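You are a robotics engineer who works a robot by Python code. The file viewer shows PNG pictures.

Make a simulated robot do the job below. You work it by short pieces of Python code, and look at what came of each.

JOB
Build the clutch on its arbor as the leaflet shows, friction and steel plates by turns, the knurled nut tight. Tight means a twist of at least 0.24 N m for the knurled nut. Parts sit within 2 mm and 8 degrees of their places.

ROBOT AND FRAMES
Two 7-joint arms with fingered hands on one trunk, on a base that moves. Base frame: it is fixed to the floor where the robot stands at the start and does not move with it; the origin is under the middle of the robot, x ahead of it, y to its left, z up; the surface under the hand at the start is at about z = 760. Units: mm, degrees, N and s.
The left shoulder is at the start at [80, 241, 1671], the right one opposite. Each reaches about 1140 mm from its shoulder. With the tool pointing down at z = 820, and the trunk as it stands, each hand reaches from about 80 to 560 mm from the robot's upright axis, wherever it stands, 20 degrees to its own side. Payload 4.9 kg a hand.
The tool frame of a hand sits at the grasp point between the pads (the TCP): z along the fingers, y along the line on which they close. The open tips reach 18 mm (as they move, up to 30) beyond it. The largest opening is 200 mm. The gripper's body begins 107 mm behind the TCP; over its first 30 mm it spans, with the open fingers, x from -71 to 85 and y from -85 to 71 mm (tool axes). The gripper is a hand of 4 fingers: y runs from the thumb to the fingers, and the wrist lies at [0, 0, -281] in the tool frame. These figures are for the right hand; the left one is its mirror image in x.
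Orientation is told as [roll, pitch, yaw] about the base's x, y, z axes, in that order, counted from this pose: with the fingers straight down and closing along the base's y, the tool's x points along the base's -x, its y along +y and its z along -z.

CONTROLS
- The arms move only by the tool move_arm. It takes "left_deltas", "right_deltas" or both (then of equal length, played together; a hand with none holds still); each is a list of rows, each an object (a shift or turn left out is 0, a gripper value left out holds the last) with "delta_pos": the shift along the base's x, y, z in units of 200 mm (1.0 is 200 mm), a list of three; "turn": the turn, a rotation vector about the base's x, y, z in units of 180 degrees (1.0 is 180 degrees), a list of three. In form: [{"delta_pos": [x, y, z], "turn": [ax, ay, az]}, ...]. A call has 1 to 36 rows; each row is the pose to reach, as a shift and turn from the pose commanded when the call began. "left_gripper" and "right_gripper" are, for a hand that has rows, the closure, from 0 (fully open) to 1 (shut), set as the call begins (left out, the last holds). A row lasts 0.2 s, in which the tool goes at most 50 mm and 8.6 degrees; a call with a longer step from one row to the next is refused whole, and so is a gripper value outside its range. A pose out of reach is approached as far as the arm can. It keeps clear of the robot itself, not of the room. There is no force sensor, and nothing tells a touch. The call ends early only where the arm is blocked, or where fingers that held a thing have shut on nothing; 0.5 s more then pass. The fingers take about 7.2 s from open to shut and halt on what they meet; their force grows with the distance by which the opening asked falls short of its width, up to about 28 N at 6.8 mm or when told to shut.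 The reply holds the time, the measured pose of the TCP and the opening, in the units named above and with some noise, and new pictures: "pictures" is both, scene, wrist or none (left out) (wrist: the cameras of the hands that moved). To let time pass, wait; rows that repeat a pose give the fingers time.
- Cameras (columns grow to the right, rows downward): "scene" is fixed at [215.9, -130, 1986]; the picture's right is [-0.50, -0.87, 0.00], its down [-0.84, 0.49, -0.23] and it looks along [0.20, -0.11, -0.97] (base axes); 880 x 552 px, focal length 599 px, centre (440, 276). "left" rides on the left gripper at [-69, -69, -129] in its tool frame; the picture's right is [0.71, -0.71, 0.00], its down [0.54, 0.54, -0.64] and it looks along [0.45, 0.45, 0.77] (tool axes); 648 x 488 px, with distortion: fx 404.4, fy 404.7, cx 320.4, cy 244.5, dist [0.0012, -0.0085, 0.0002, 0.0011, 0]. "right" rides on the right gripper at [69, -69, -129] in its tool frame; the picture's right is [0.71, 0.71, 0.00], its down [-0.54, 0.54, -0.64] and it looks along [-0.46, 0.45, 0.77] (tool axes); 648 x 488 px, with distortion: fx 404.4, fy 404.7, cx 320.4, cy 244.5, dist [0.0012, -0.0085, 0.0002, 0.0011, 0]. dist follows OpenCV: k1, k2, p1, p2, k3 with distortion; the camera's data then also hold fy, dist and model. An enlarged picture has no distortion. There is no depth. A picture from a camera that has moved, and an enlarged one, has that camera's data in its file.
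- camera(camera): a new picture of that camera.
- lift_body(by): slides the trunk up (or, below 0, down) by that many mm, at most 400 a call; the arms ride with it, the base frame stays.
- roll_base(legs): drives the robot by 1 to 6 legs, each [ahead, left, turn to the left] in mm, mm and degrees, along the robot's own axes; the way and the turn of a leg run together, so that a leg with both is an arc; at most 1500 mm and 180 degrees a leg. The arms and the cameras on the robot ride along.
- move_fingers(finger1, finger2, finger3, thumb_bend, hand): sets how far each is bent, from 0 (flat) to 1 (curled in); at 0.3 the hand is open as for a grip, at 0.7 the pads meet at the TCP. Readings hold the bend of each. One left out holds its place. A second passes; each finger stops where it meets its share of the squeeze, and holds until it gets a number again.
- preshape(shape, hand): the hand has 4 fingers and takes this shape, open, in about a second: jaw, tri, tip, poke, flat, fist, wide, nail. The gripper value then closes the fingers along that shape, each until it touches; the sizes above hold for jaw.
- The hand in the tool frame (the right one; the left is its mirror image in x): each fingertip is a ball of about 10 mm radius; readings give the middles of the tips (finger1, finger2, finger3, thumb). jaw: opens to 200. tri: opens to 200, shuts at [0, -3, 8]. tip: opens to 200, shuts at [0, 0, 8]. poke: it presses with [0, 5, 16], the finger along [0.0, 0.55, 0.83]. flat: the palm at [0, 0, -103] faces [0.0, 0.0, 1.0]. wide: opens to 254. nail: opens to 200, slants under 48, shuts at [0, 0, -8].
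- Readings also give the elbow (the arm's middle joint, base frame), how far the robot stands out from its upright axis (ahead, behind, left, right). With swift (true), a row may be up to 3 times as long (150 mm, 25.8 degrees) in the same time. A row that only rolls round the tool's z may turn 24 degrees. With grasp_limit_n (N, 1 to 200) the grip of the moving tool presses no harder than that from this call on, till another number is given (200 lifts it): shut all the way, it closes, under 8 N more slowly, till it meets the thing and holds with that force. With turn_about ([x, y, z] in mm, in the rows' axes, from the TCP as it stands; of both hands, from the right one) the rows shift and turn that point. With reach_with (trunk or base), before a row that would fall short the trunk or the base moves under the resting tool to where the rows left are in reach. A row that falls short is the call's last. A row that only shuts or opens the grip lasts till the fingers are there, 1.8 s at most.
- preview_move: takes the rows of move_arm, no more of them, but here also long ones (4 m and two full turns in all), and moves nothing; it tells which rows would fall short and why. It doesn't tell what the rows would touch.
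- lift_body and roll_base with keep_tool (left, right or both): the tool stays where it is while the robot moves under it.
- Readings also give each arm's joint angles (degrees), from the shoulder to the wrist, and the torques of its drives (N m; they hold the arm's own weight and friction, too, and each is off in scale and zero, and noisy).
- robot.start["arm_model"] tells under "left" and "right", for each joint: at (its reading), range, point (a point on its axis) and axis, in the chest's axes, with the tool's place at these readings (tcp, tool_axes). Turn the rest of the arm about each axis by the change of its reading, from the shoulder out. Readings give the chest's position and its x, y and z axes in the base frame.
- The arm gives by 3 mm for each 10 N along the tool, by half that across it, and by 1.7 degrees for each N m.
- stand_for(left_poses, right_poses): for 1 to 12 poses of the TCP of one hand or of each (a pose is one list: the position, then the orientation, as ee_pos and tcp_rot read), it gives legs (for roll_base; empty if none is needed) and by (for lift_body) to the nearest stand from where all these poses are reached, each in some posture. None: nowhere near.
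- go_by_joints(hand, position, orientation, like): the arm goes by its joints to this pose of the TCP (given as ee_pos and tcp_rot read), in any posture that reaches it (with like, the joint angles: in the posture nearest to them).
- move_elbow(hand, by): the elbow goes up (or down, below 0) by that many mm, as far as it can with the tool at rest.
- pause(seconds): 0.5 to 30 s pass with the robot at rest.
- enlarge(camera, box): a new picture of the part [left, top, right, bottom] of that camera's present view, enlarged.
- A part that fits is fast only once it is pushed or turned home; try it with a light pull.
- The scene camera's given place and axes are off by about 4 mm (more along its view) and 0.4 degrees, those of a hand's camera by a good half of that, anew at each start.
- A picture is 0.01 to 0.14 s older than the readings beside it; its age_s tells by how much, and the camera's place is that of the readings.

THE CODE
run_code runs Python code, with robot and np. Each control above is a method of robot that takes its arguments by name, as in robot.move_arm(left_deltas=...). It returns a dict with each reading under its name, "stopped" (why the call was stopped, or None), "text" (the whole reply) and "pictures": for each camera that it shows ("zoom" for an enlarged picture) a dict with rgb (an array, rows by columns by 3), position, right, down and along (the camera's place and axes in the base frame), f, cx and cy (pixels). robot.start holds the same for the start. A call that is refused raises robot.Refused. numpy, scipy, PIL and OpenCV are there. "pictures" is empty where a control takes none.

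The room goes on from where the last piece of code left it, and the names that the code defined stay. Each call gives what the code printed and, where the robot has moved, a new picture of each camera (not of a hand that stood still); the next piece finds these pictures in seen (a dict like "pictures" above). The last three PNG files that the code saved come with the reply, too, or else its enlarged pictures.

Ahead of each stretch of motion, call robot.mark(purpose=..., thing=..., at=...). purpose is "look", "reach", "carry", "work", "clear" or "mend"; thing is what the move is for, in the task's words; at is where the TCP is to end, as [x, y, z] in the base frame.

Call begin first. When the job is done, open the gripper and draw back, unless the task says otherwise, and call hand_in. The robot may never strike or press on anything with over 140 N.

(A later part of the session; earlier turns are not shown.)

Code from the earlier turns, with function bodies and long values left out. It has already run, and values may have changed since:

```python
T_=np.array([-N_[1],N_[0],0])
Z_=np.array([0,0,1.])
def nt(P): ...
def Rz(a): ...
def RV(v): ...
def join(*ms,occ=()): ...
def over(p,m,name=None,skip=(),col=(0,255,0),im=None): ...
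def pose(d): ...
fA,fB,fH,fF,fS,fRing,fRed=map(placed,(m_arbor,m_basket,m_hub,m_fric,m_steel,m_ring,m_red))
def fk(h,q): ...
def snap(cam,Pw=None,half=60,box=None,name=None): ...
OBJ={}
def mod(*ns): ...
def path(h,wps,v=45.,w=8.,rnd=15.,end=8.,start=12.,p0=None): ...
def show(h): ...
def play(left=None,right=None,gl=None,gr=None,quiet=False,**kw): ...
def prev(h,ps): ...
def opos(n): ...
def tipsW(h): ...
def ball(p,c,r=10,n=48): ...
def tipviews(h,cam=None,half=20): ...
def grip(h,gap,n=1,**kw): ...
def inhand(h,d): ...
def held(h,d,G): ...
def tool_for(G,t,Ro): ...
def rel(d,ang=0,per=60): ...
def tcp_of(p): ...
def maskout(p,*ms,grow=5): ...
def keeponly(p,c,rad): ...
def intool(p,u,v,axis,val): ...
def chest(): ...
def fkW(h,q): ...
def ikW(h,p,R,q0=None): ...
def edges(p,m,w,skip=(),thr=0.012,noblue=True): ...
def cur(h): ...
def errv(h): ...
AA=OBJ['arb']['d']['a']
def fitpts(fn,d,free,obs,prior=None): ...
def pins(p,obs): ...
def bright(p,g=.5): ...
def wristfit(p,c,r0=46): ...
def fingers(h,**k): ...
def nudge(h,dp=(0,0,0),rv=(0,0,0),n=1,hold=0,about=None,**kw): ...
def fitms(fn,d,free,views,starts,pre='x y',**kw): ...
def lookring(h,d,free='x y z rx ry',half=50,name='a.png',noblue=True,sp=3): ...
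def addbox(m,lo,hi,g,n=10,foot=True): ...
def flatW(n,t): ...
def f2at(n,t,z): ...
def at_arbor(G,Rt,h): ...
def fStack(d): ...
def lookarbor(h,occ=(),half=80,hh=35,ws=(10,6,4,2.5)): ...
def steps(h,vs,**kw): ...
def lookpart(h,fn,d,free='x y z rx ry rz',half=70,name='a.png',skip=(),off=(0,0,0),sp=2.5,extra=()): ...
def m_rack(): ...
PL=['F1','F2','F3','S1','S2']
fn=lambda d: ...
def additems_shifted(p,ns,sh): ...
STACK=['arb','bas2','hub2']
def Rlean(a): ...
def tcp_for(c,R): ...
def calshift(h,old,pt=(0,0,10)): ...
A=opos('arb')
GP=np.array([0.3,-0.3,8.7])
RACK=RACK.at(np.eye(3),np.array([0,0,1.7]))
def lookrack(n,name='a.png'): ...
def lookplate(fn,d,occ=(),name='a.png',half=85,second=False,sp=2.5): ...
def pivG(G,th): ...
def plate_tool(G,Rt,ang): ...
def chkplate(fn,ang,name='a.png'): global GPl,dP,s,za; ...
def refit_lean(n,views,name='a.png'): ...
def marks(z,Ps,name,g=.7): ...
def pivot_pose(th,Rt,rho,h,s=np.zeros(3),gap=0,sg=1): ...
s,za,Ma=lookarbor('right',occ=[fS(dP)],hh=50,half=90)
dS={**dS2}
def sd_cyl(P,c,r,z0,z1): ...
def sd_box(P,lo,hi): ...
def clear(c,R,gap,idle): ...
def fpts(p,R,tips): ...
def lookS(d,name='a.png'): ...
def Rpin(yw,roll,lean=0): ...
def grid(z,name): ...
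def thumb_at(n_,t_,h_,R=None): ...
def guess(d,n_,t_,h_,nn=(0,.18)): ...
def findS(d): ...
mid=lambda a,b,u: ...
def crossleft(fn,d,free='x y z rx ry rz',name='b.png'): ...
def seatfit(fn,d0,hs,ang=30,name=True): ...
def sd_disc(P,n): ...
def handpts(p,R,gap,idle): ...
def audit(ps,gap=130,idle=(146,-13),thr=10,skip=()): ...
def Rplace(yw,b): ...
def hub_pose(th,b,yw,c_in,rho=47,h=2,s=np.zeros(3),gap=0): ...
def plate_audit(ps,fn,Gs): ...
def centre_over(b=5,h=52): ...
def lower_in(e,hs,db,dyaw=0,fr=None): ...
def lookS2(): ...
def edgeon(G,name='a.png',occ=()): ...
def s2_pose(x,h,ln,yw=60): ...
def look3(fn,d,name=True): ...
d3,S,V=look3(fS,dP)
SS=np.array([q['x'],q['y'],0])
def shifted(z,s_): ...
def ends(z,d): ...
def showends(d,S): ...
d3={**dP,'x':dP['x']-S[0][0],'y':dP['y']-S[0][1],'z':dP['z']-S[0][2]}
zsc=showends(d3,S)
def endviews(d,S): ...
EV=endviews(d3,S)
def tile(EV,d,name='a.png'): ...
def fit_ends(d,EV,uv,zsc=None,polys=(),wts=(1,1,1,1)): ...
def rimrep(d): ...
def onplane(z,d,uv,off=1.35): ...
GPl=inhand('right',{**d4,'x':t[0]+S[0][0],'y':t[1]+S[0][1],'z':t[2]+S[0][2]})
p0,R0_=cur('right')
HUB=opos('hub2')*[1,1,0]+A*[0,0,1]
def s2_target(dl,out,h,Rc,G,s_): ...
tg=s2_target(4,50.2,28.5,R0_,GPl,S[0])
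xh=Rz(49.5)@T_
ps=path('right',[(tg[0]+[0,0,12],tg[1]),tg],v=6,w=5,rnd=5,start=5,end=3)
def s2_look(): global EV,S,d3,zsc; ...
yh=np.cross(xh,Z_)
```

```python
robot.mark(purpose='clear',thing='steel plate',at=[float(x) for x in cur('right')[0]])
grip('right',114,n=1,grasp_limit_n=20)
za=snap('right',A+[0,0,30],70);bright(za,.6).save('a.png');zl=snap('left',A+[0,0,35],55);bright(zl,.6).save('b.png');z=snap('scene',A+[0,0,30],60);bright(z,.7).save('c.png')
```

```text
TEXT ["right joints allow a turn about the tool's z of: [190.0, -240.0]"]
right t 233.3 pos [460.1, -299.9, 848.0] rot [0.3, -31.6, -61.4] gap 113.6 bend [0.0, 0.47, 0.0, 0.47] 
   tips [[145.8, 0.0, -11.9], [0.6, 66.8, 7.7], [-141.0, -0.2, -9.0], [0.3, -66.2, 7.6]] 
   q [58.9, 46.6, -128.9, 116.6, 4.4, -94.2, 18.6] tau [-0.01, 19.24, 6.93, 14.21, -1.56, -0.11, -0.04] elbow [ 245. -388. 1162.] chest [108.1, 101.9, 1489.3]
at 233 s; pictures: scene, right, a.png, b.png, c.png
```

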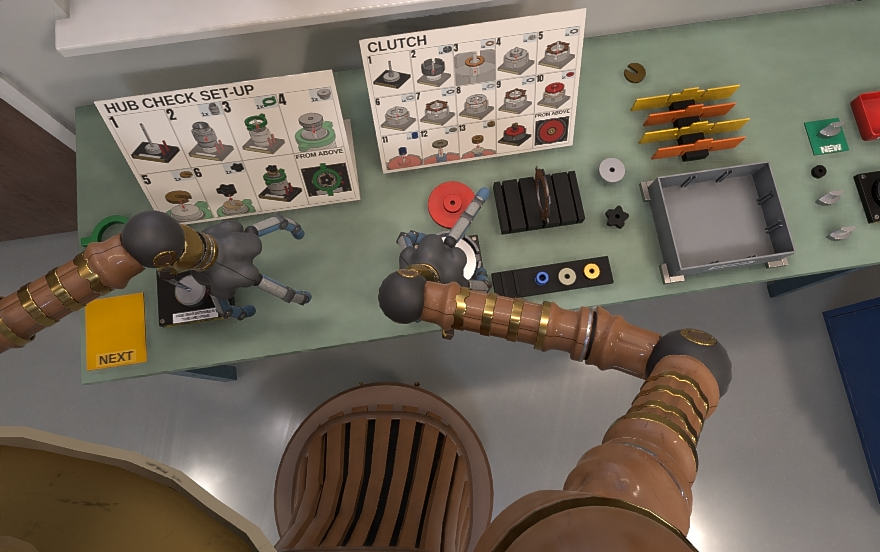

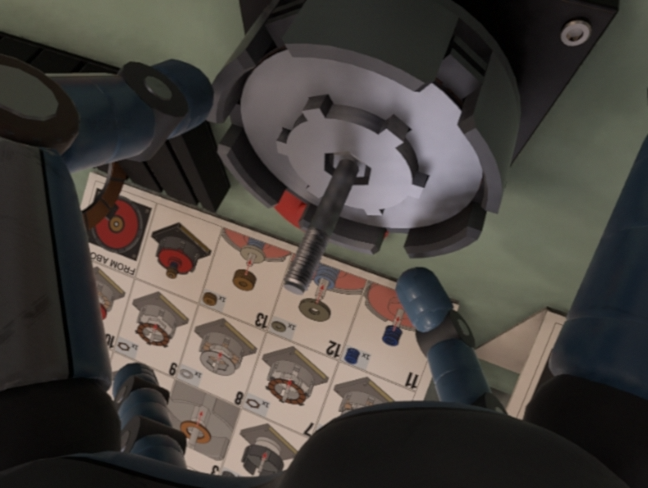

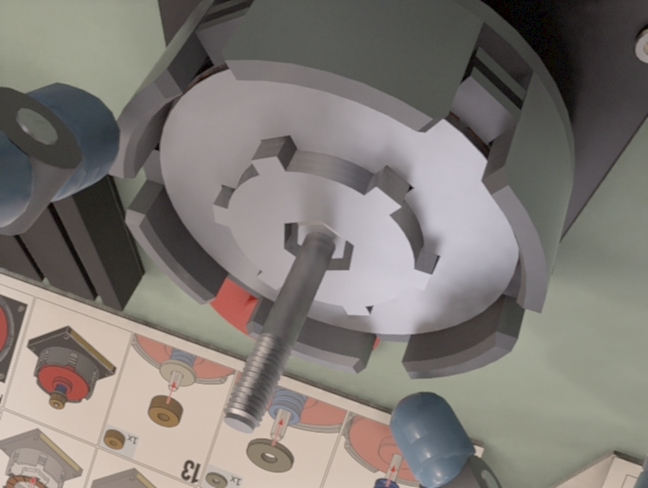

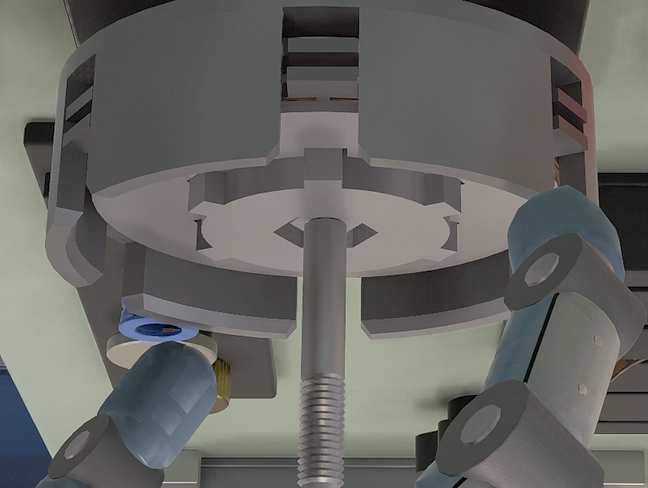

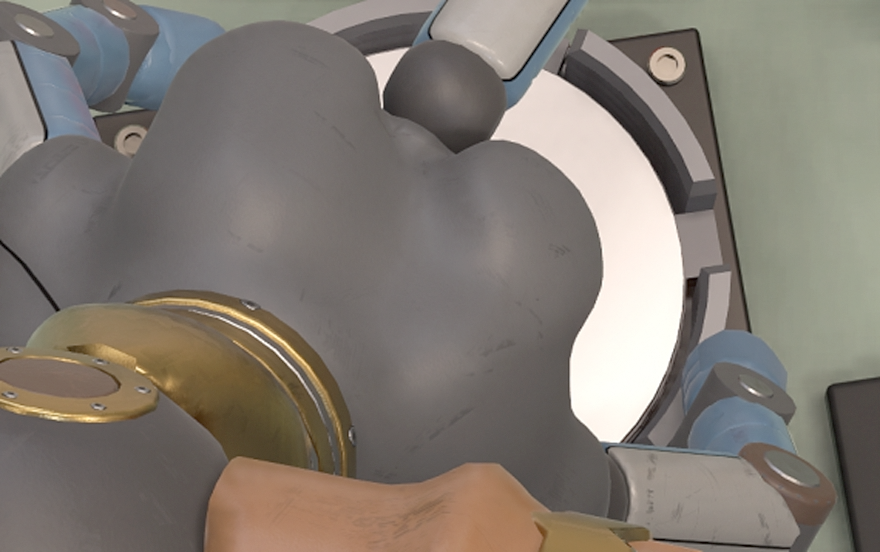

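```python
o=seatfit(fS,dS,(25.5,27.5))
OBJ['s2']={'fn':fS,'d':{**OBJ['s1']['d'],'z':A[2]+25.45}}
z=snap('scene',opos('F3'),80);q=refit_lean('F3',[z],name='c.png')
RF=Rlean(22.5);pF=tcp_for(opos('F3'),RF);p0,R0_=cur('right')
ps=path('right',[(p0+[0,0,64],mid(R0_,RF,.1)),(np.r_[(pF*.75+p0*.25)[:2],912],mid(R0_,RF,.85)),(pF+[0,0,62],RF),(pF+[0,0,28],RF)],v=38,rnd=15)
audit(ps,130);audit([(pF-[0,0,1.6],RF)],132);audit([(pF-[0,0,1.6],RF)],132,(133,-4));prev('right',ps)
```

```text
{'x': -0.45, 'y': -1.13, 'z': -0.89} vis 362 found 326 inl 285 med 0.47
{'x': 458.55, 'y': -297.92, 'z': 814.0, 'rx': 0.03, 'ry': -0.09, 'a': 7.86} vis 126 found 126 inl 119 med 0.16
  to arbor: offset [-0.34  0.23 24.62] tilt [-0.09 -0.03] turn -0.76
{'x': 0.35, 'y': -0.08, 'z': -0.24} vis 391 found 360 inl 307 med 0.36
{'x': 459.87, 'y': -296.51, 'z': 814.45, 'rx': 0.02, 'ry': -0.03, 'a': 7.87} vis 76 found 74 inl 70 med 0.13
  to arbor: offset [ 0.17  0.59 24.41] tilt [-0.03 -0.02] turn -0.75
{'l': 0.06, 't': 0.01, 'n': 0.04, 'a': -0.05} vis 230 found 229 inl 210 med 0.27
{'l': 0.06076179441557837, 't': 0.00671901386429666, 'n': 0.035432816468832146, 'a': -0.05003077885812635, '_in': 210}
0 [ 541.25 -115.08  853.09] {}
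1 [ 541.13 -115.13  877.23] {}
2 [ 546.27 -125.54  903.85] {}
3 [ 562.19 -156.81  904.02] {}
4 [ 578.14 -188.07  903.98] {}
5 [ 594.08 -219.26  903.95] {'+x rod': 4.8}
6 [ 610.02 -250.38  903.93] {}
7 [ 626.11 -281.53  899.02] {}
8 [ 639.31 -306.9   889.27] {}
9 [ 645.89 -319.53  873.8 ] {}
10 [ 646.01 -319.76  858.36] {}
11 [ 646.01 -319.76  850.4 ] {}
0 [ 646.01 -319.76  820.8 ] {'+x red': 2.8, 'f F3': 3.0, 'th F3': 3.0}
0 [ 646.01 -319.76  820.8 ] {'+x table': 9.7, '+x red': 1.1, 'f F3': 3.0, 'th F3': 3.0}
preview 12 every row is in reach
right fingertips at the last pose, as now bent (base frame): [[537.0, -401.0, 814.0], [548.0, -557.0, 851.0], [440.0, -649.0, 922.0], [424.0, -509.0, 851.0]]
at 233 s; pictures: scene, a.png, b.png, c.png
```

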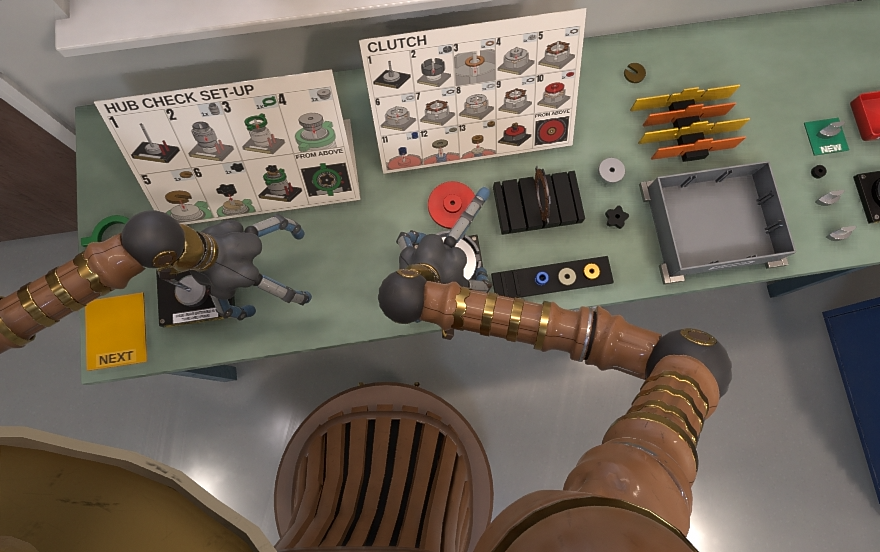

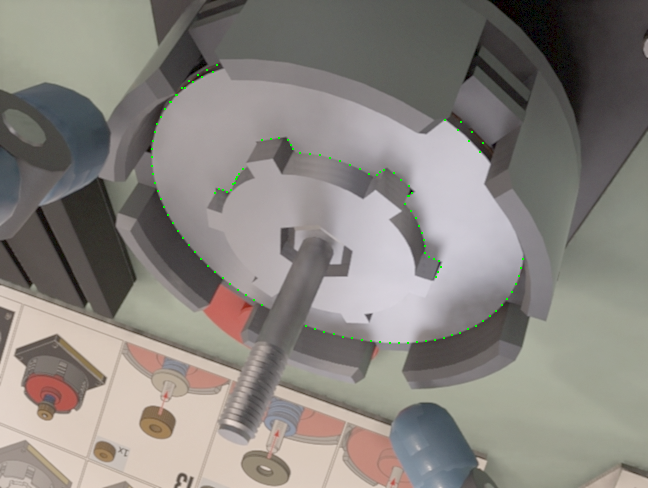

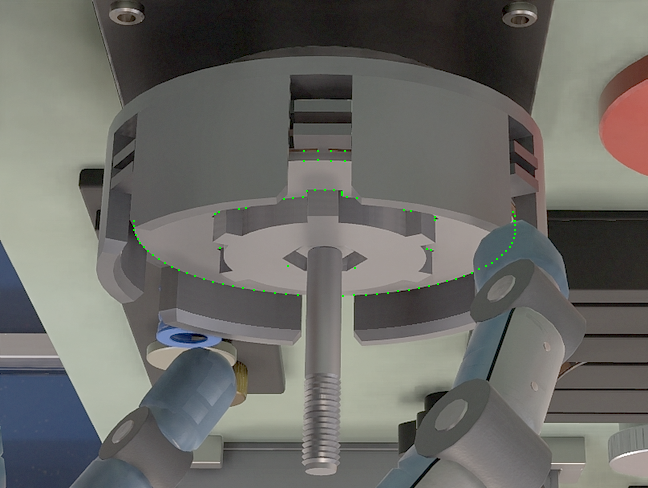

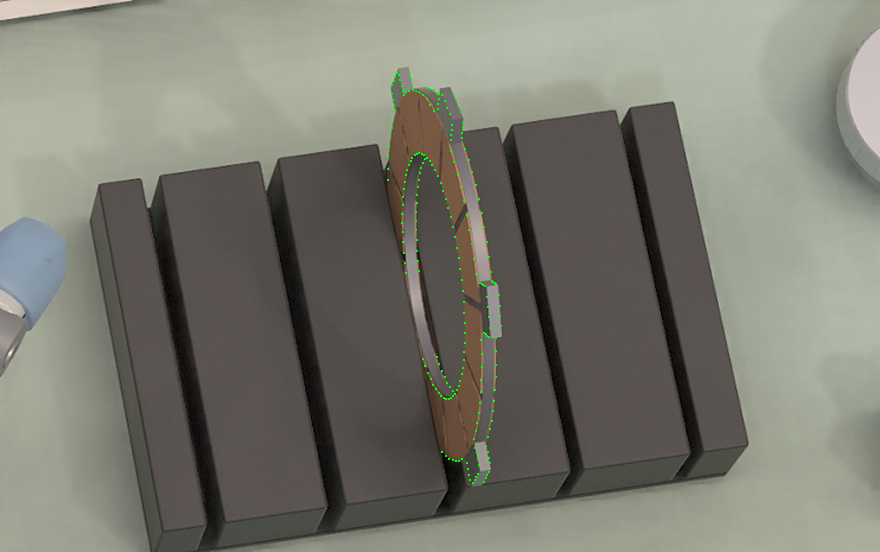

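```python
OBJ['s2']['d']['z']=A[2]+24.5;OBJ['f2']['d']['z']=A[2]+21.45
RF=Rlean(21.5);pF=tcp_for(opos('F3'),RF)
ps=path('right',[(p0+[0,0,70],Rpin(45,0,25)),(np.r_[(pF*.62+p0*.38)[:2],926],Rpin(8,0,18)),(pF+[0,0,64],RF),(pF+[0,0,28],RF)],v=38,rnd=15)
audit(path('right',[(p0+[0,0,70],Rpin(45,0,25)),(np.r_[(pF*.62+p0*.38)[:2],926],Rpin(8,0,18)),(pF+[0,0,64],RF),(pF+[0,0,28],RF)],v=16,rnd=15),135,thr=18)
robot.mark(purpose='reach',thing='friction plate',at=[float(x) for x in pF])
r=play(right=ps,gr=138)
dF,e=lookrack('F3',name='b.png')
if np.linalg.norm(e[:2])<4:
    e2=e-RF@np.array([-.3,0,-1.7])
    steps('right',[e2*[1,1,.25],e2*[1,1,.6],e2*[1,1,.87],e2],right_gripper=1-132/200)
    dF,e=lookrack('F3');print('centre-GP in tool',e@cur('right')[1])
```

```text
0 [ 541.15 -114.99  852.89] {'f basket': 18.0}
1 [ 540.94 -114.91  868.55] {}
2 [ 540.73 -114.83  884.21] {}
3 [ 540.68 -115.06  899.88] {}
4 [ 545.05 -123.84  909.94] {}
5 [ 552.15 -137.78  911.12] {}
6 [ 559.26 -151.72  911.99] {}
7 [ 566.37 -165.64  912.86] {}
8 [ 573.47 -179.55  913.72] {}
9 [ 580.58 -193.43  914.6 ] {}
10 [ 587.7  -207.31  915.47] {}
11 [ 594.81 -221.16  916.34] {}
12 [ 601.94 -235.01  916.97] {}
13 [ 609.05 -248.74  914.54] {}
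14 [ 615.96 -262.    909.44] {}
15 [ 622.83 -275.22  904.17] {}
16 [ 629.71 -288.43  898.89] {}
17 [ 636.58 -301.65  893.62] {}
18 [ 643.27 -314.49  887.42] {}
19 [ 645.95 -319.65  873.48] {'f leaf': 16.2}
20 [ 646.01 -319.76  858.6 ] {'f leaf': 16.2}
21 [ 646.01 -319.76  850.4 ] {'f leaf': 16.2, 'f F3': 15.1, 'th F3': 15.1}
TEXT ["right joints allow a turn about the tool's z of: [180.0, -230.0]"]
right t 236.3 pos [485.1, -530.9, 859.5] rot [0.2, -21.9, -111.5] gap 137.9 bend [0.0, 0.43, 0.0, 0.42] 
   tips [[146.3, 0.0, -13.1], [-0.2, 77.2, 8.2], [-146.1, -0.2, -13.4], [0.1, -79.0, 8.0]] 
   q [57.5, 42.0, -92.4, 91.2, 22.1, -98.6, 25.1] tau [0.51, 29.31, 8.18, 13.64, -1.27, -0.04, -0.07] elbow [ 261. -371. 1155.] chest [109.2, 103.3, 1489.6]
   rows 13 miss [-0.77  0.18  1.2 ] [-0.5   0.04  0.07]
{'x': 484.62, 'y': -533.77, 'z': 821.96} vis 128 found 128 inl 109 med 0.42
  plate minus grip point (n,t,z) [  0.44  -0.76 -29.66] frame shift [-0.64 -0.76 -0.44]
TEXT ["right joints allow a turn about the tool's z of: [180.0, -230.0]"]
right t 237.4 pos [487.1, -532.0, 826.5] rot [0.1, -21.9, -111.3] gap 131.2 bend [0.0, 0.44, 0.0, 0.44] 
   tips [[146.3, 0.0, -13.1], [0.8, 75.0, 7.5], [-146.1, -0.2, -13.4], [0.3, -76.4, 7.7]] 
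   q [56.8, 40.7, -92.8, 87.2, 20.8, -94.9, 24.6] tau [0.67, 30.0, 7.91, 13.81, -1.24, -0.06, 0.05] elbow [ 258. -361. 1150.] chest [109.1, 103.4, 1489.6]
{'x': 484.37, 'y': -531.25, 'z': 821.89} vis 206 found 203 inl 163 med 0.44
  plate minus grip point (n,t,z) [-0.77  1.48  2.32] frame shift [-0.89  1.76 -0.5 ]
centre-GP in tool [ 0.51 -0.76 -2.71]
at 237 s; pictures: scene, right, b.png, a.png
```

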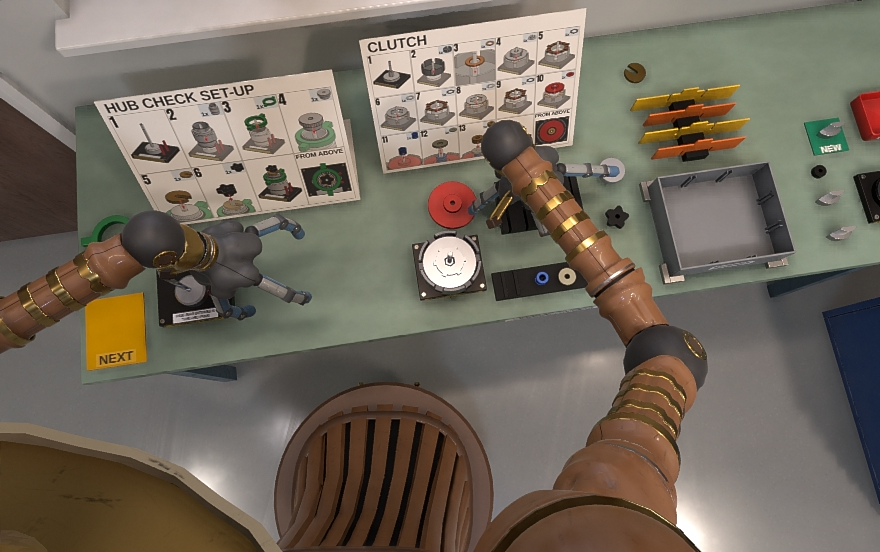

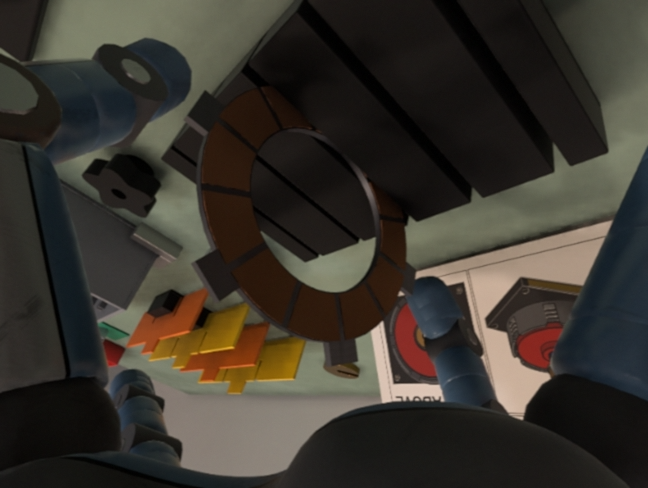

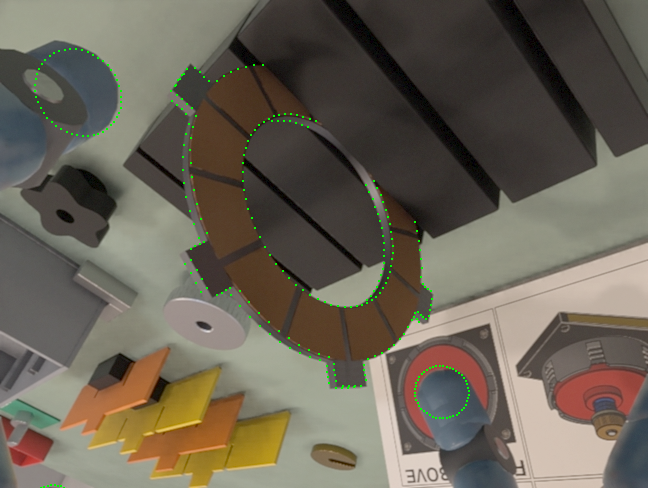

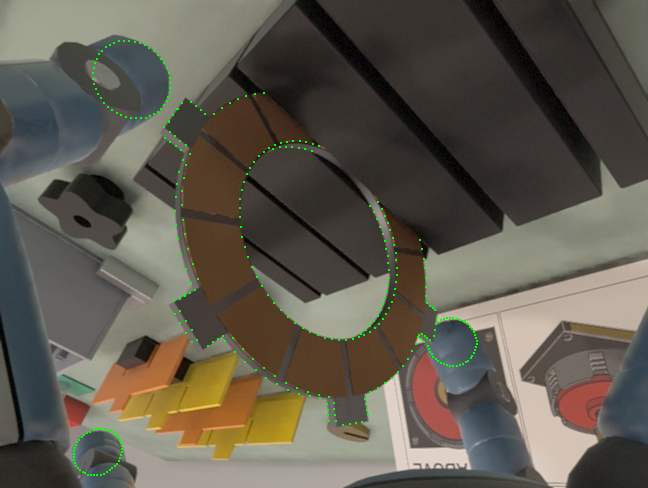

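```python
sh=e-RF@np.array([0,0,-1.7]);print(nt(sh))
steps('right',[sh]*6+[sh+Z_*4,sh+Z_*10,sh+Z_*16],right_gripper=1-108/200,grasp_limit_n=5)
PL.remove('F3')
dP,GPl,z=lookplate(fF,{**dF,'z':dF['z']+16},occ=[RACK])
nn=GPl[0][:,2]*(-np.sign(GPl[0][2,2]));TH0=np.degrees(np.arctan2(nn[0],-nn[2]))
YW=30;p0,R0_=cur('right');pe,Re=hub_pose(43,TH0-43,YW,GPl[1],rho=48,gap=7)
ps=path('right',[(p0+[0,0,18],R0_,12),(p0+[0,0,55],R0_),(np.r_[(p0*.35+pe*.65)[:2],946],mid(R0_,Re,.7)),(np.r_[pe[:2],938],Re),(pe,Re)],v=32,rnd=14,start=8,end=5)
audit(ps,119,(122,3));plate_audit(ps,fF,[GPl]*len(ps));prev('right',ps)
```

```text
[-0.77  0.86  0.74]
TEXT ["right joints allow a turn about the tool's z of: [180.0, -230.0]"]
right t 239.7 pos [486.6, -530.4, 844.3] rot [0.2, -21.9, -111.3] gap 119.2 bend [0.22, 0.46, 0.23, 0.46] 
   tips [[120.8, 0.0, 4.7], [0.4, 70.1, 7.8], [-120.7, 0.8, 4.4], [0.0, -69.0, 7.9]] 
   q [57.4, 41.0, -92.4, 89.5, 21.1, -96.9, 24.5] tau [-0.59, 30.65, 8.73, 13.52, -1.17, -0.22, -0.05] elbow [ 259. -365. 1155.] chest [109.2, 103.4, 1489.6]
{'x': 484.51, 'y': -532.22, 'z': 838.57, 'rx': -1.95, 'ry': 0.5, 'rz': -0.32} vis 260 found 256 inl 196 med 0.42
  centre - grip point [ 0.88  0.42 -2.52] off-plane 1.69 pivot from flat 70.2 side tilt 0.4 spin 0.1
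0 [ 644.61 -321.06  846.01] {}
1 [ 644.61 -321.06  859.72] {}
2 [ 644.   -319.85  887.06] {}
3 [ 632.1  -296.32  899.7 ] {}
4 [ 619.08 -270.71  908.24] {}
5 [ 606.   -245.09  916.88] {}
6 [ 592.87 -219.49  925.62] {}
7 [ 579.66 -193.89  934.4 ] {}
8 [ 565.6  -166.8   935.75] {}
9 [ 551.45 -139.63  933.04] {}
10 [ 538.06 -114.04  926.26] {}
11 [ 537.27 -112.53  899.69] {}
12 [ 537.27 -112.53  879.93] {}
13 [ 537.27 -112.53  867.22] {}
14 [ 537.27 -112.53  861.53] {}
0 [ 109.07 -209.9    57.74] {'rod': 208.1, 'wall': 151.9, 'hub': 186.5, 'low': 1.8}
1 [ 109.07 -209.9    71.45] {'rod': 208.1, 'wall': 153.9, 'hub': 188.5, 'low': 15.5}
2 [ 108.45 -208.7    98.81] {'rod': 207.2, 'wall': 157.8, 'hub': 192.4, 'low': 42.9}
3 [  96.51 -185.36  111.61] {'rod': 185.4, 'wall': 131.7, 'hub': 166.4, 'low': 55.2}
4 [  83.47 -159.97  120.29] {'rod': 155.3, 'wall': 102.8, 'hub': 137.2, 'low': 64.0}
5 [  70.38 -134.6   129.05] {'rod': 123.5, 'wall': 77.1, 'hub': 110.1, 'low': 73.8}
6 [  57.26 -109.25  137.89] {'rod': 91.8, 'wall': 61.3, 'hub': 88.8, 'low': 84.5}
7 [ 44.08 -83.91 146.73] {'rod': 61.5, 'wall': 59.7, 'hub': 77.7, 'low': 96.2}
8 [ 30.07 -57.06 148.12] {'rod': 30.2, 'wall': 63.7, 'hub': 69.9, 'low': 100.9}
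9 [ 15.98 -30.12 145.42] {'rod': 13.1, 'wall': 70.1, 'hub': 69.1, 'low': 101.8}
10 [  2.66  -4.73 138.63] {'rod': 26.1, 'wall': 62.0, 'hub': 67.7, 'low': 99.0}
11 [  1.87  -3.24 112.06] {'rod': 15.9, 'wall': 36.1, 'hub': 41.7, 'low': 72.6}
12 [ 1.87 -3.24 92.3 ] {'rod': 15.9, 'wall': 18.4, 'hub': 22.3, 'low': 52.9}
13 [ 1.87 -3.24 79.58] {'rod': 15.9, 'wall': 9.6, 'hub': 10.7, 'low': 40.2}
14 [ 1.87 -3.24 73.9 ] {'rod': 15.9, 'wall': 6.8, 'hub': 6.9, 'low': 34.5}
preview 15 every row is in reach
right fingertips at the last pose, as now bent (base frame): [[445.0, -196.0, 920.0], [530.0, -289.0, 861.0], [477.0, -408.0, 809.0], [393.0, -311.0, 862.0]]
at 240 s; pictures: scene, right, a.png
```

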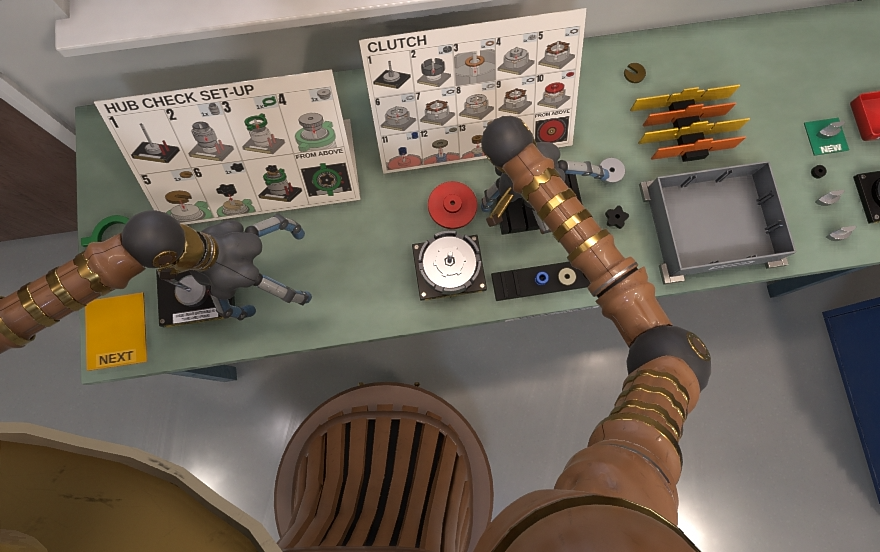

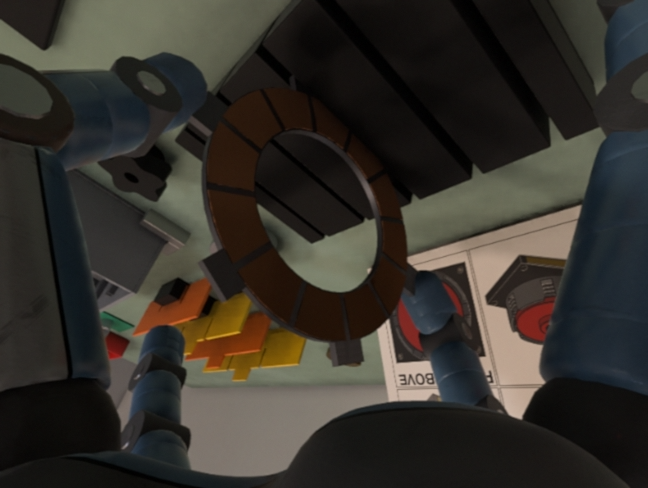

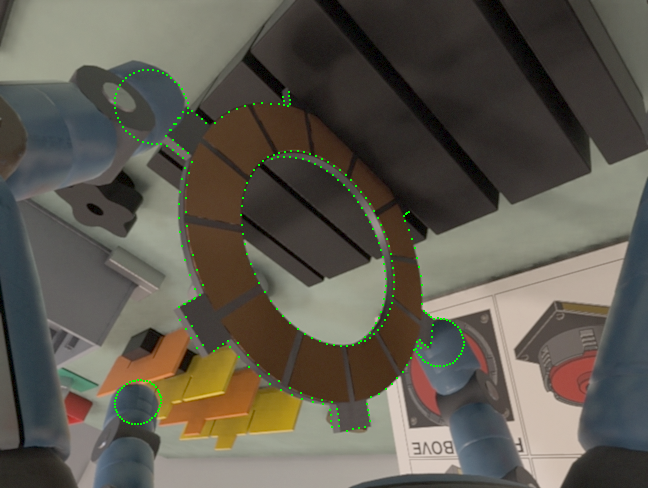

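```python
robot.mark(purpose='carry',thing='friction plate',at=[float(x) for x in A+[0,0,35]])
r=play(right=ps)
e=chkplate(fF,30);print(nt(e))
```

```text
TEXT ["right joints allow a turn about the tool's z of: [190.0, -170.0]"]
right t 243.1 pos [459.2, -303.7, 868.7] rot [-0.2, 27.2, -81.3] gap 119.2 bend [0.22, 0.46, 0.23, 0.46] 
   tips [[120.8, 0.0, 4.7], [0.4, 70.1, 7.8], [-120.7, 0.8, 4.4], [0.0, -69.0, 7.9]] 
   q [66.0, 39.9, -96.8, 96.9, 66.7, -93.2, -4.1] tau [0.72, 23.57, 7.92, 14.85, 0.95, 0.17, 0.08] elbow [ 216. -377. 1142.] chest [108.9, 103.6, 1489.7]
   rows 15 miss [-0.19 -0.29  0.15] [-0.01  0.15  0.08]
{'x': 459.61, 'y': -301.34, 'z': 864.46, 'rx': 0.86, 'ry': 0.11, 'rz': -0.12} vis 285 found 276 inl 236 med 0.39
  centre - grip point [ 0.66  0.28 -2.78] off-plane 1.60 pivot from flat 69.4 side tilt 0.5 spin -0.0
{'x': -0.35, 'y': -2.04, 'z': -0.3} vis 347 found 300 inl 230 med 0.51
  to arbor: offset [ 0.61 -2.28 74.48] tilt [  5.24 -38.07] turn -0.24
[ 1.4  -1.9  74.48]
at 243 s; pictures: scene, right, a.png
```

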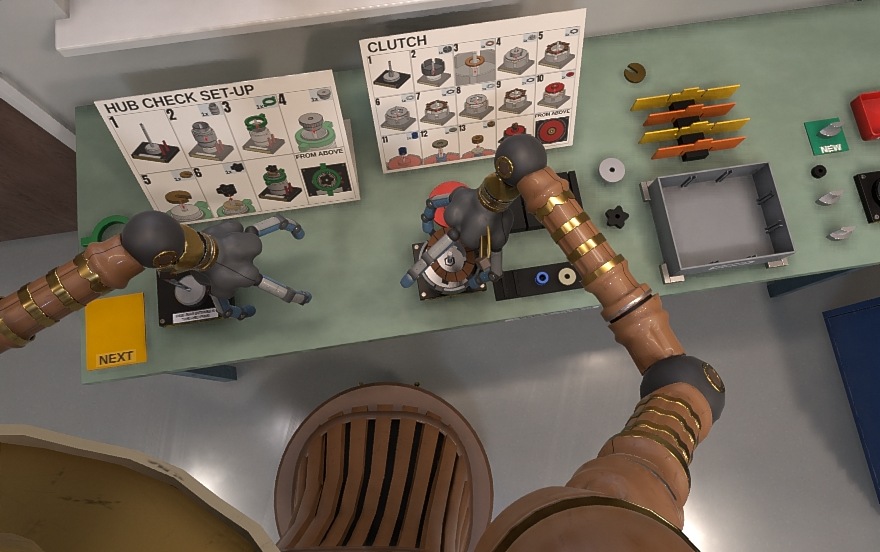

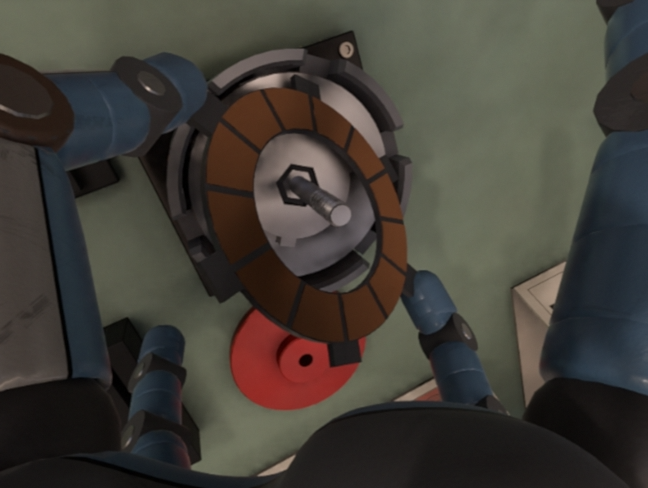

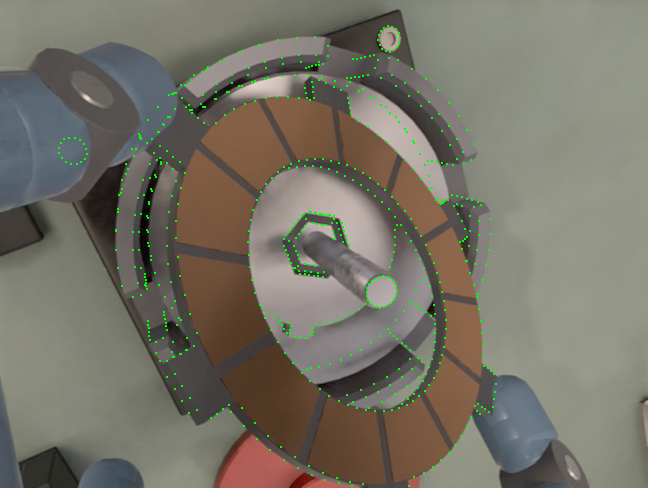

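```python
TH=[42.2,38.5,34.5,31,27.5];B=[27.2,24,19,14,9]
pv=[hub_pose(42.2,27.2,YW,GPl[1],rho=47.5,s=s,gap=3)]+[hub_pose(t,b,YW,GPl[1],rho=47.5,s=s) for t,b in zip(TH,B)]
r=play(right=pv);GPl=pivG(GPl,36)
e=chkplate(fF,30,'b.png');print(nt(e))
nn=GPl[0][:,2]*(-np.sign(GPl[0][2,2]));off=(GPl[1]-GP)@nn
if 0.3<off<2.8 and not r['stopped']:
    pv=[hub_pose(t,b,YW,GPl[1],rho=47.5,s=s) for t,b in zip([24,21,18.5,17,16],[4.5,-.5,-6,-10.5,-13.5])]
    r=play(right=pv);GPl=pivG(GPl,3)
    e=chkplate(fF,30);print(nt(e))
```

```text
TEXT ["right joints allow a turn about the tool's z of: [200.0, -200.0]"]
right t 244.7 pos [463.9, -310.0, 851.2] rot [0.1, 8.9, -81.3] gap 119.1 bend [0.22, 0.46, 0.23, 0.46] 
   tips [[120.8, 0.0, 4.7], [0.4, 70.1, 7.8], [-120.7, 0.8, 4.4], [0.0, -69.0, 7.9]] 
   q [66.5, 41.7, -105.3, 105.6, 48.7, -90.5, 6.7] tau [0.59, 21.74, 8.36, 13.96, 0.23, 0.27, -0.06] elbow [ 215. -384. 1149.] chest [107.2, 103.2, 1489.4]
   rows 6 miss [ 0.8   1.43 -0.14] [-0.03 -0.11 -0.02]
{'x': 461.07, 'y': -309.17, 'z': 847.25, 'rx': -1.91, 'ry': 0.28, 'rz': -0.27} vis 282 found 274 inl 218 med 0.47
  centre - grip point [ 0.43 -0.21 -3.84] off-plane 3.29 pivot from flat 37.8 side tilt 1.1 spin 0.0
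{'x': -1.27, 'y': -0.57, 'z': -0.45} vis 348 found 299 inl 218 med 0.59
  to arbor: offset [  3.   -11.58  57.42] tilt [  3.15 -27.52] turn -0.52
[ 7.01 -9.7  57.42]
at 245 s; pictures: scene, right, b.png
```

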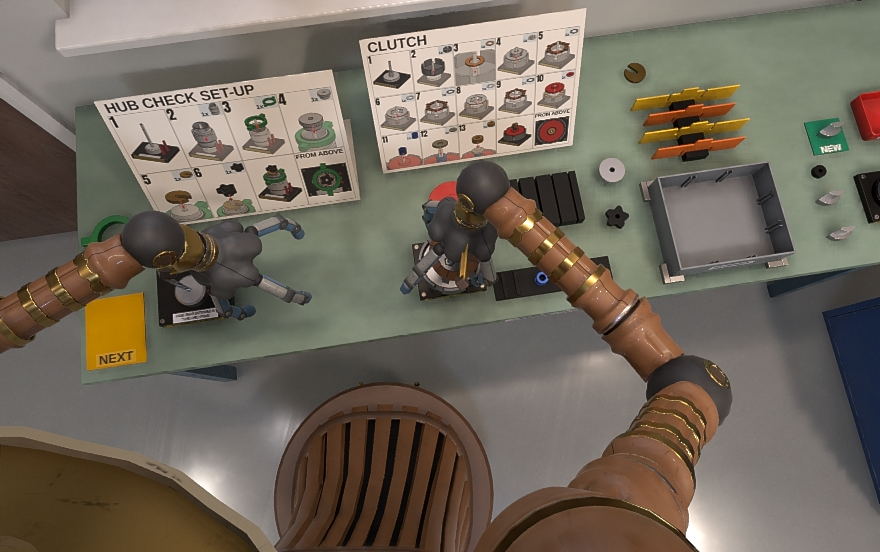

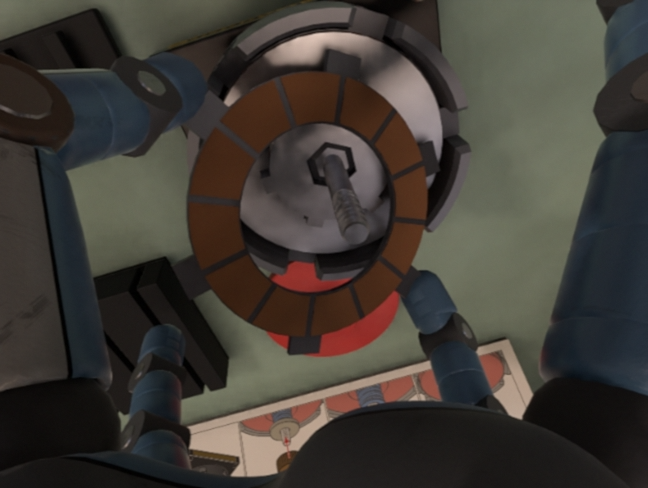

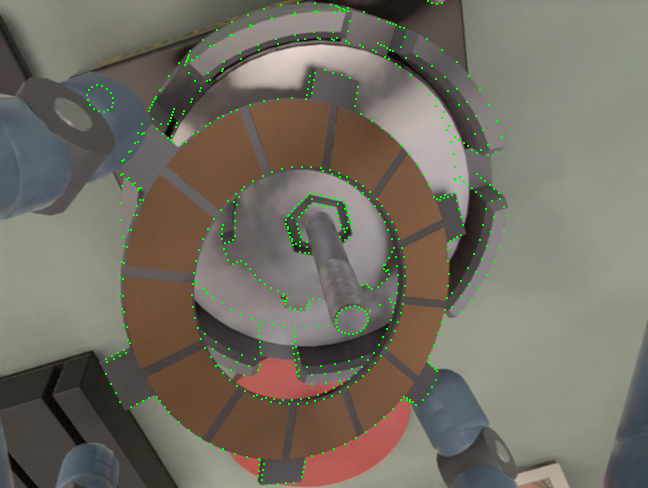

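```python
pv=[hub_pose(t,b,YW,GPl[1]+[0,0,-.3],rho=47.5,s=s) for t,b in zip([25.5,22.5,20,18.5,17.5],[4.5,-.5,-6,-10.5,-14])]
r=play(right=pv);GPl=pivG(GPl,4)
e=chkplate(fF,30);print(nt(e))
```

```text
TEXT ["right joints allow a turn about the tool's z of: [190.0, -240.0]"]
right t 246.0 pos [460.6, -310.5, 842.7] rot [-0.4, -13.9, -81.4] gap 118.9 bend [0.22, 0.46, 0.23, 0.46] 
   tips [[120.8, 0.0, 4.7], [1.0, 68.5, 8.1], [-120.7, 0.8, 4.4], [0.0, -69.0, 7.9]] 
   q [61.5, 42.5, -115.1, 111.3, 24.8, -95.6, 21.9] tau [-0.58, 20.79, 8.03, 14.15, -0.97, -0.11, -0.02] elbow [ 237. -374. 1147.] chest [107.4, 103.5, 1489.4]
   rows 5 miss [-1.19  0.71  0.97] [ 0.02  0.35 -0.25]
{'x': 459.28, 'y': -312.31, 'z': 839.85, 'rx': 0.72, 'ry': 0.43, 'rz': -0.66} vis 281 found 264 inl 196 med 0.55
  centre - grip point [-0.51 -0.13 -4.06] off-plane 4.02 pivot from flat 3.2 side tilt 1.6 spin -0.5
{'x': -1.51, 'y': -0.25, 'z': 1.27} vis 328 found 288 inl 191 med 0.61
  to arbor: offset [  1.45 -15.04  48.3 ] tilt [  0.55 -16.98] turn -1.19
[  6.82 -13.48  48.3 ]
at 246 s; pictures: scene, right, a.png
```

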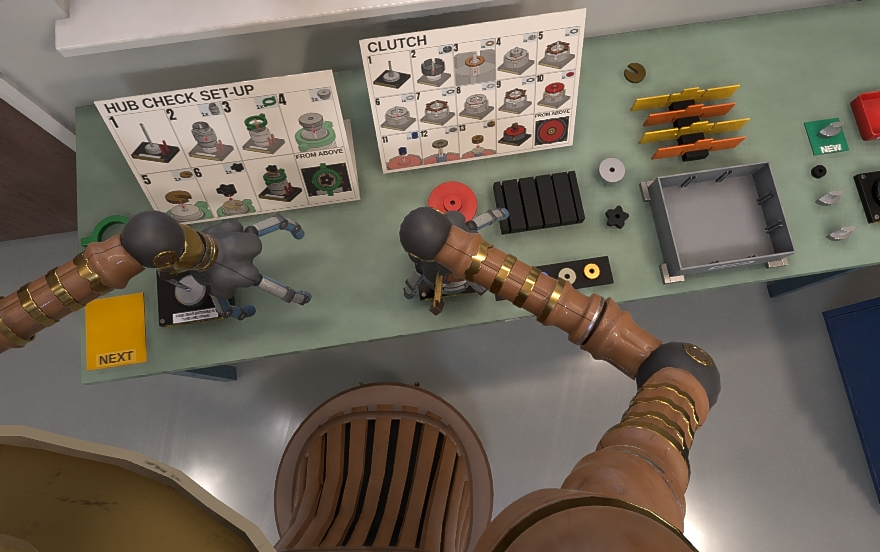

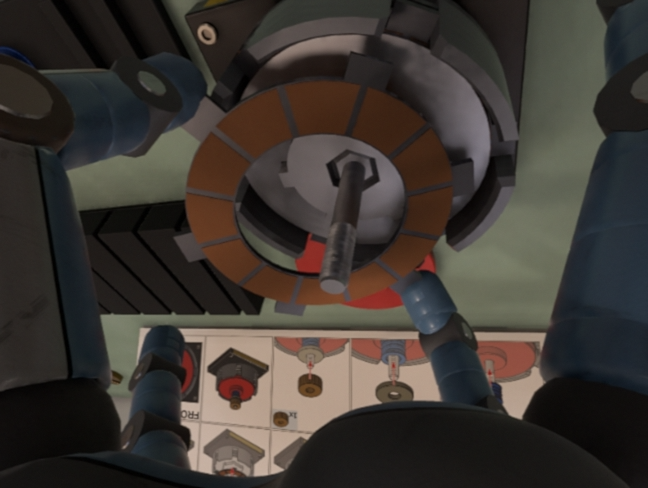

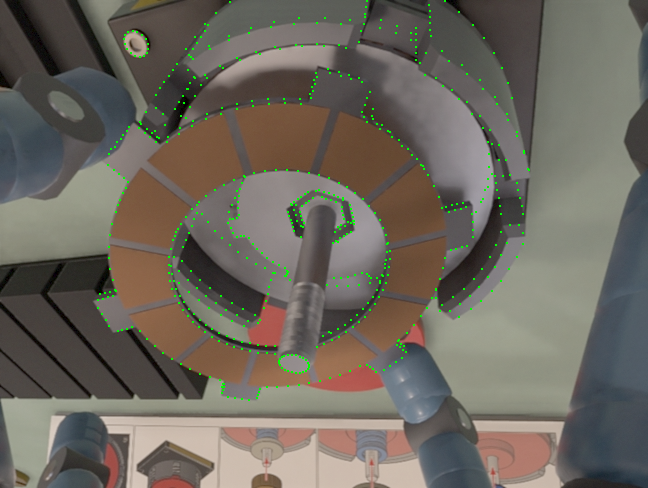

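```python
r=centre_over(b=8,h=53);GPl=pivG(GPl,15)
e=chkplate(fF,30);print(nt(e))
```

```text
TEXT ["right joints allow a turn about the tool's z of: [200.0, -210.0]"]
right t 247.4 pos [458.4, -298.6, 846.2] rot [0.4, 8.2, -81.1] gap 118.9 bend [0.22, 0.46, 0.23, 0.46] 
   tips [[120.8, 0.0, 4.7], [-0.3, 69.5, 8.4], [-120.7, 0.8, 4.4], [0.0, -69.0, 7.9]] 
   q [67.0, 41.1, -107.1, 106.8, 46.9, -90.2, 7.9] tau [0.03, 20.96, 8.17, 15.01, -0.01, 0.3, 0.05] elbow [ 209. -381. 1142.] chest [107.1, 103.2, 1489.4]
   rows 5 miss [ 0.39 -0.19 -1.93] [ 0.28 -0.37  0.16]
{'x': 458.05, 'y': -296.96, 'z': 842.69, 'rx': -3.98, 'ry': -0.41, 'rz': 0.23} vis 278 found 270 inl 201 med 0.38
  centre - grip point [-0.01 -0.26 -4.06] off-plane 3.83 pivot from flat 19.0 side tilt 1.8 spin -0.2
{'x': -0.69, 'y': 0.82, 'z': -0.08} vis 344 found 310 inl 223 med 0.57
  to arbor: offset [-0.6  -0.77 52.49] tilt [  0.29 -10.79] turn -0.36
[-0.28 -0.94 52.49]
at 247 s; pictures: scene, right, a.png
```

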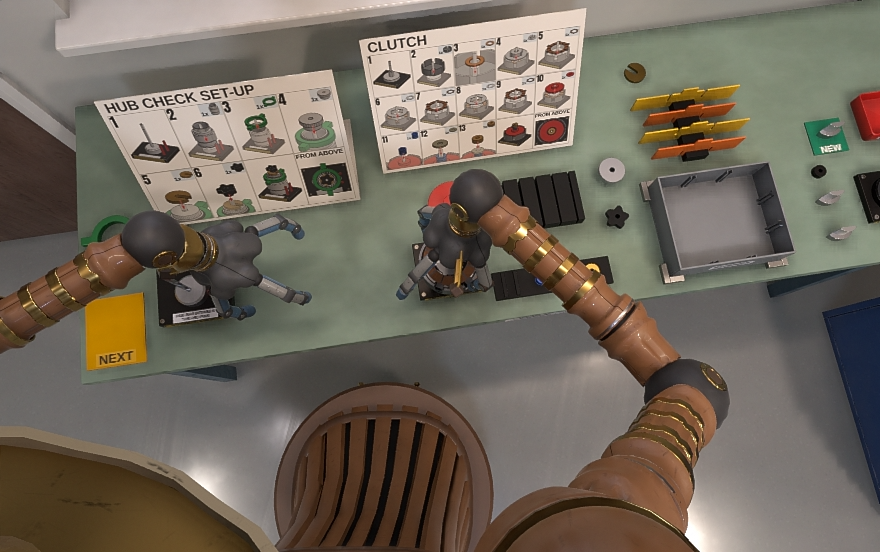

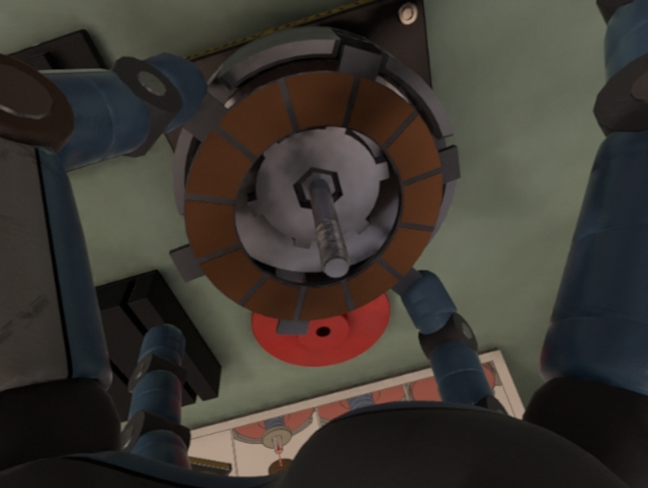

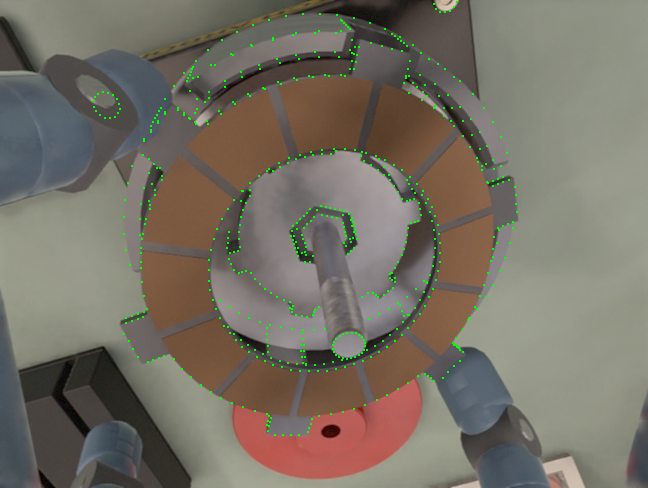

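```python
lower_in(e+[.2,0,0],[51,47,42,38],1,.35)
e=chkplate(fF,30,'b.png');print(nt(e))
if np.linalg.norm(e[:2])<1.6 and e[2]<39.8:
    lower_in(e*[.7,.7,1],[34.5,31.5,29.3],0);GPl=pivG(GPl,11)
    e=chkplate(fF,30);print(nt(e))
```

```text
TEXT ["right joints allow a turn about the tool's z of: [200.0, -200.0]"]
right t 248.5 pos [459.4, -298.2, 832.0] rot [0.2, 9.0, -80.6] gap 118.9 bend [0.22, 0.46, 0.23, 0.46] 
   tips [[120.8, 0.0, 4.7], [-0.3, 69.5, 8.4], [-120.7, 0.8, 4.4], [0.0, -69.0, 7.9]] 
   q [66.6, 40.6, -107.2, 104.4, 47.2, -88.9, 6.3] tau [-0.02, 20.98, 8.22, 15.3, 0.12, 0.31, 0.06] elbow [ 209. -378. 1142.] chest [107.3, 103.0, 1489.4]
{'x': 459.01, 'y': -297.66, 'z': 828.15, 'rx': 0.27, 'ry': 0.12, 'rz': 0.06} vis 260 found 246 inl 154 med 0.56
  centre - grip point [ 0.1 -0.3 -4.3] off-plane 4.10 pivot from flat 18.7 side tilt 1.8 spin -0.1
{'x': -0.14, 'y': -0.91, 'z': -0.9} vis 384 found 360 inl 251 med 0.67
  to arbor: offset [-0.2   0.26 38.77] tilt [-0.05 -9.83] turn 0.25
[-0.28  0.17 38.77]
TEXT ["right joints allow a turn about the tool's z of: [200.0, -200.0]"]
right t 249.5 pos [459.8, -298.8, 823.8] rot [0.1, 9.1, -80.7] gap 118.5 bend [0.22, 0.46, 0.23, 0.46] 
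   tips [[120.8, 0.0, 4.7], [-0.3, 69.5, 8.4], [-120.7, 0.8, 4.4], [0.0, -69.0, 7.9]] 
   q [66.6, 40.2, -107.7, 103.4, 46.8, -88.0, 5.9] tau [-1.11, 20.15, 7.89, 13.94, 0.09, 0.45, -0.02] elbow [ 211. -376. 1144.] chest [107.0, 103.2, 1489.4]
{'x': 458.94, 'y': -297.76, 'z': 820.04, 'rx': -0.12, 'ry': 0.06, 'rz': -0.29} vis 240 found 223 inl 152 med 0.56
  centre - grip point [-0.05 -0.57 -4.87] off-plane 4.74 pivot from flat 11.1 side tilt 1.9 spin -0.4
{'x': -0.08, 'y': -0.55, 'z': -1.03} vis 408 found 388 inl 281 med 0.54
  to arbor: offset [-0.32 -0.2  30.79] tilt [-1.48 -2.37] turn 0.11
[-0.23 -0.3  30.79]
at 249 s; pictures: scene, right, b.png, a.png
```

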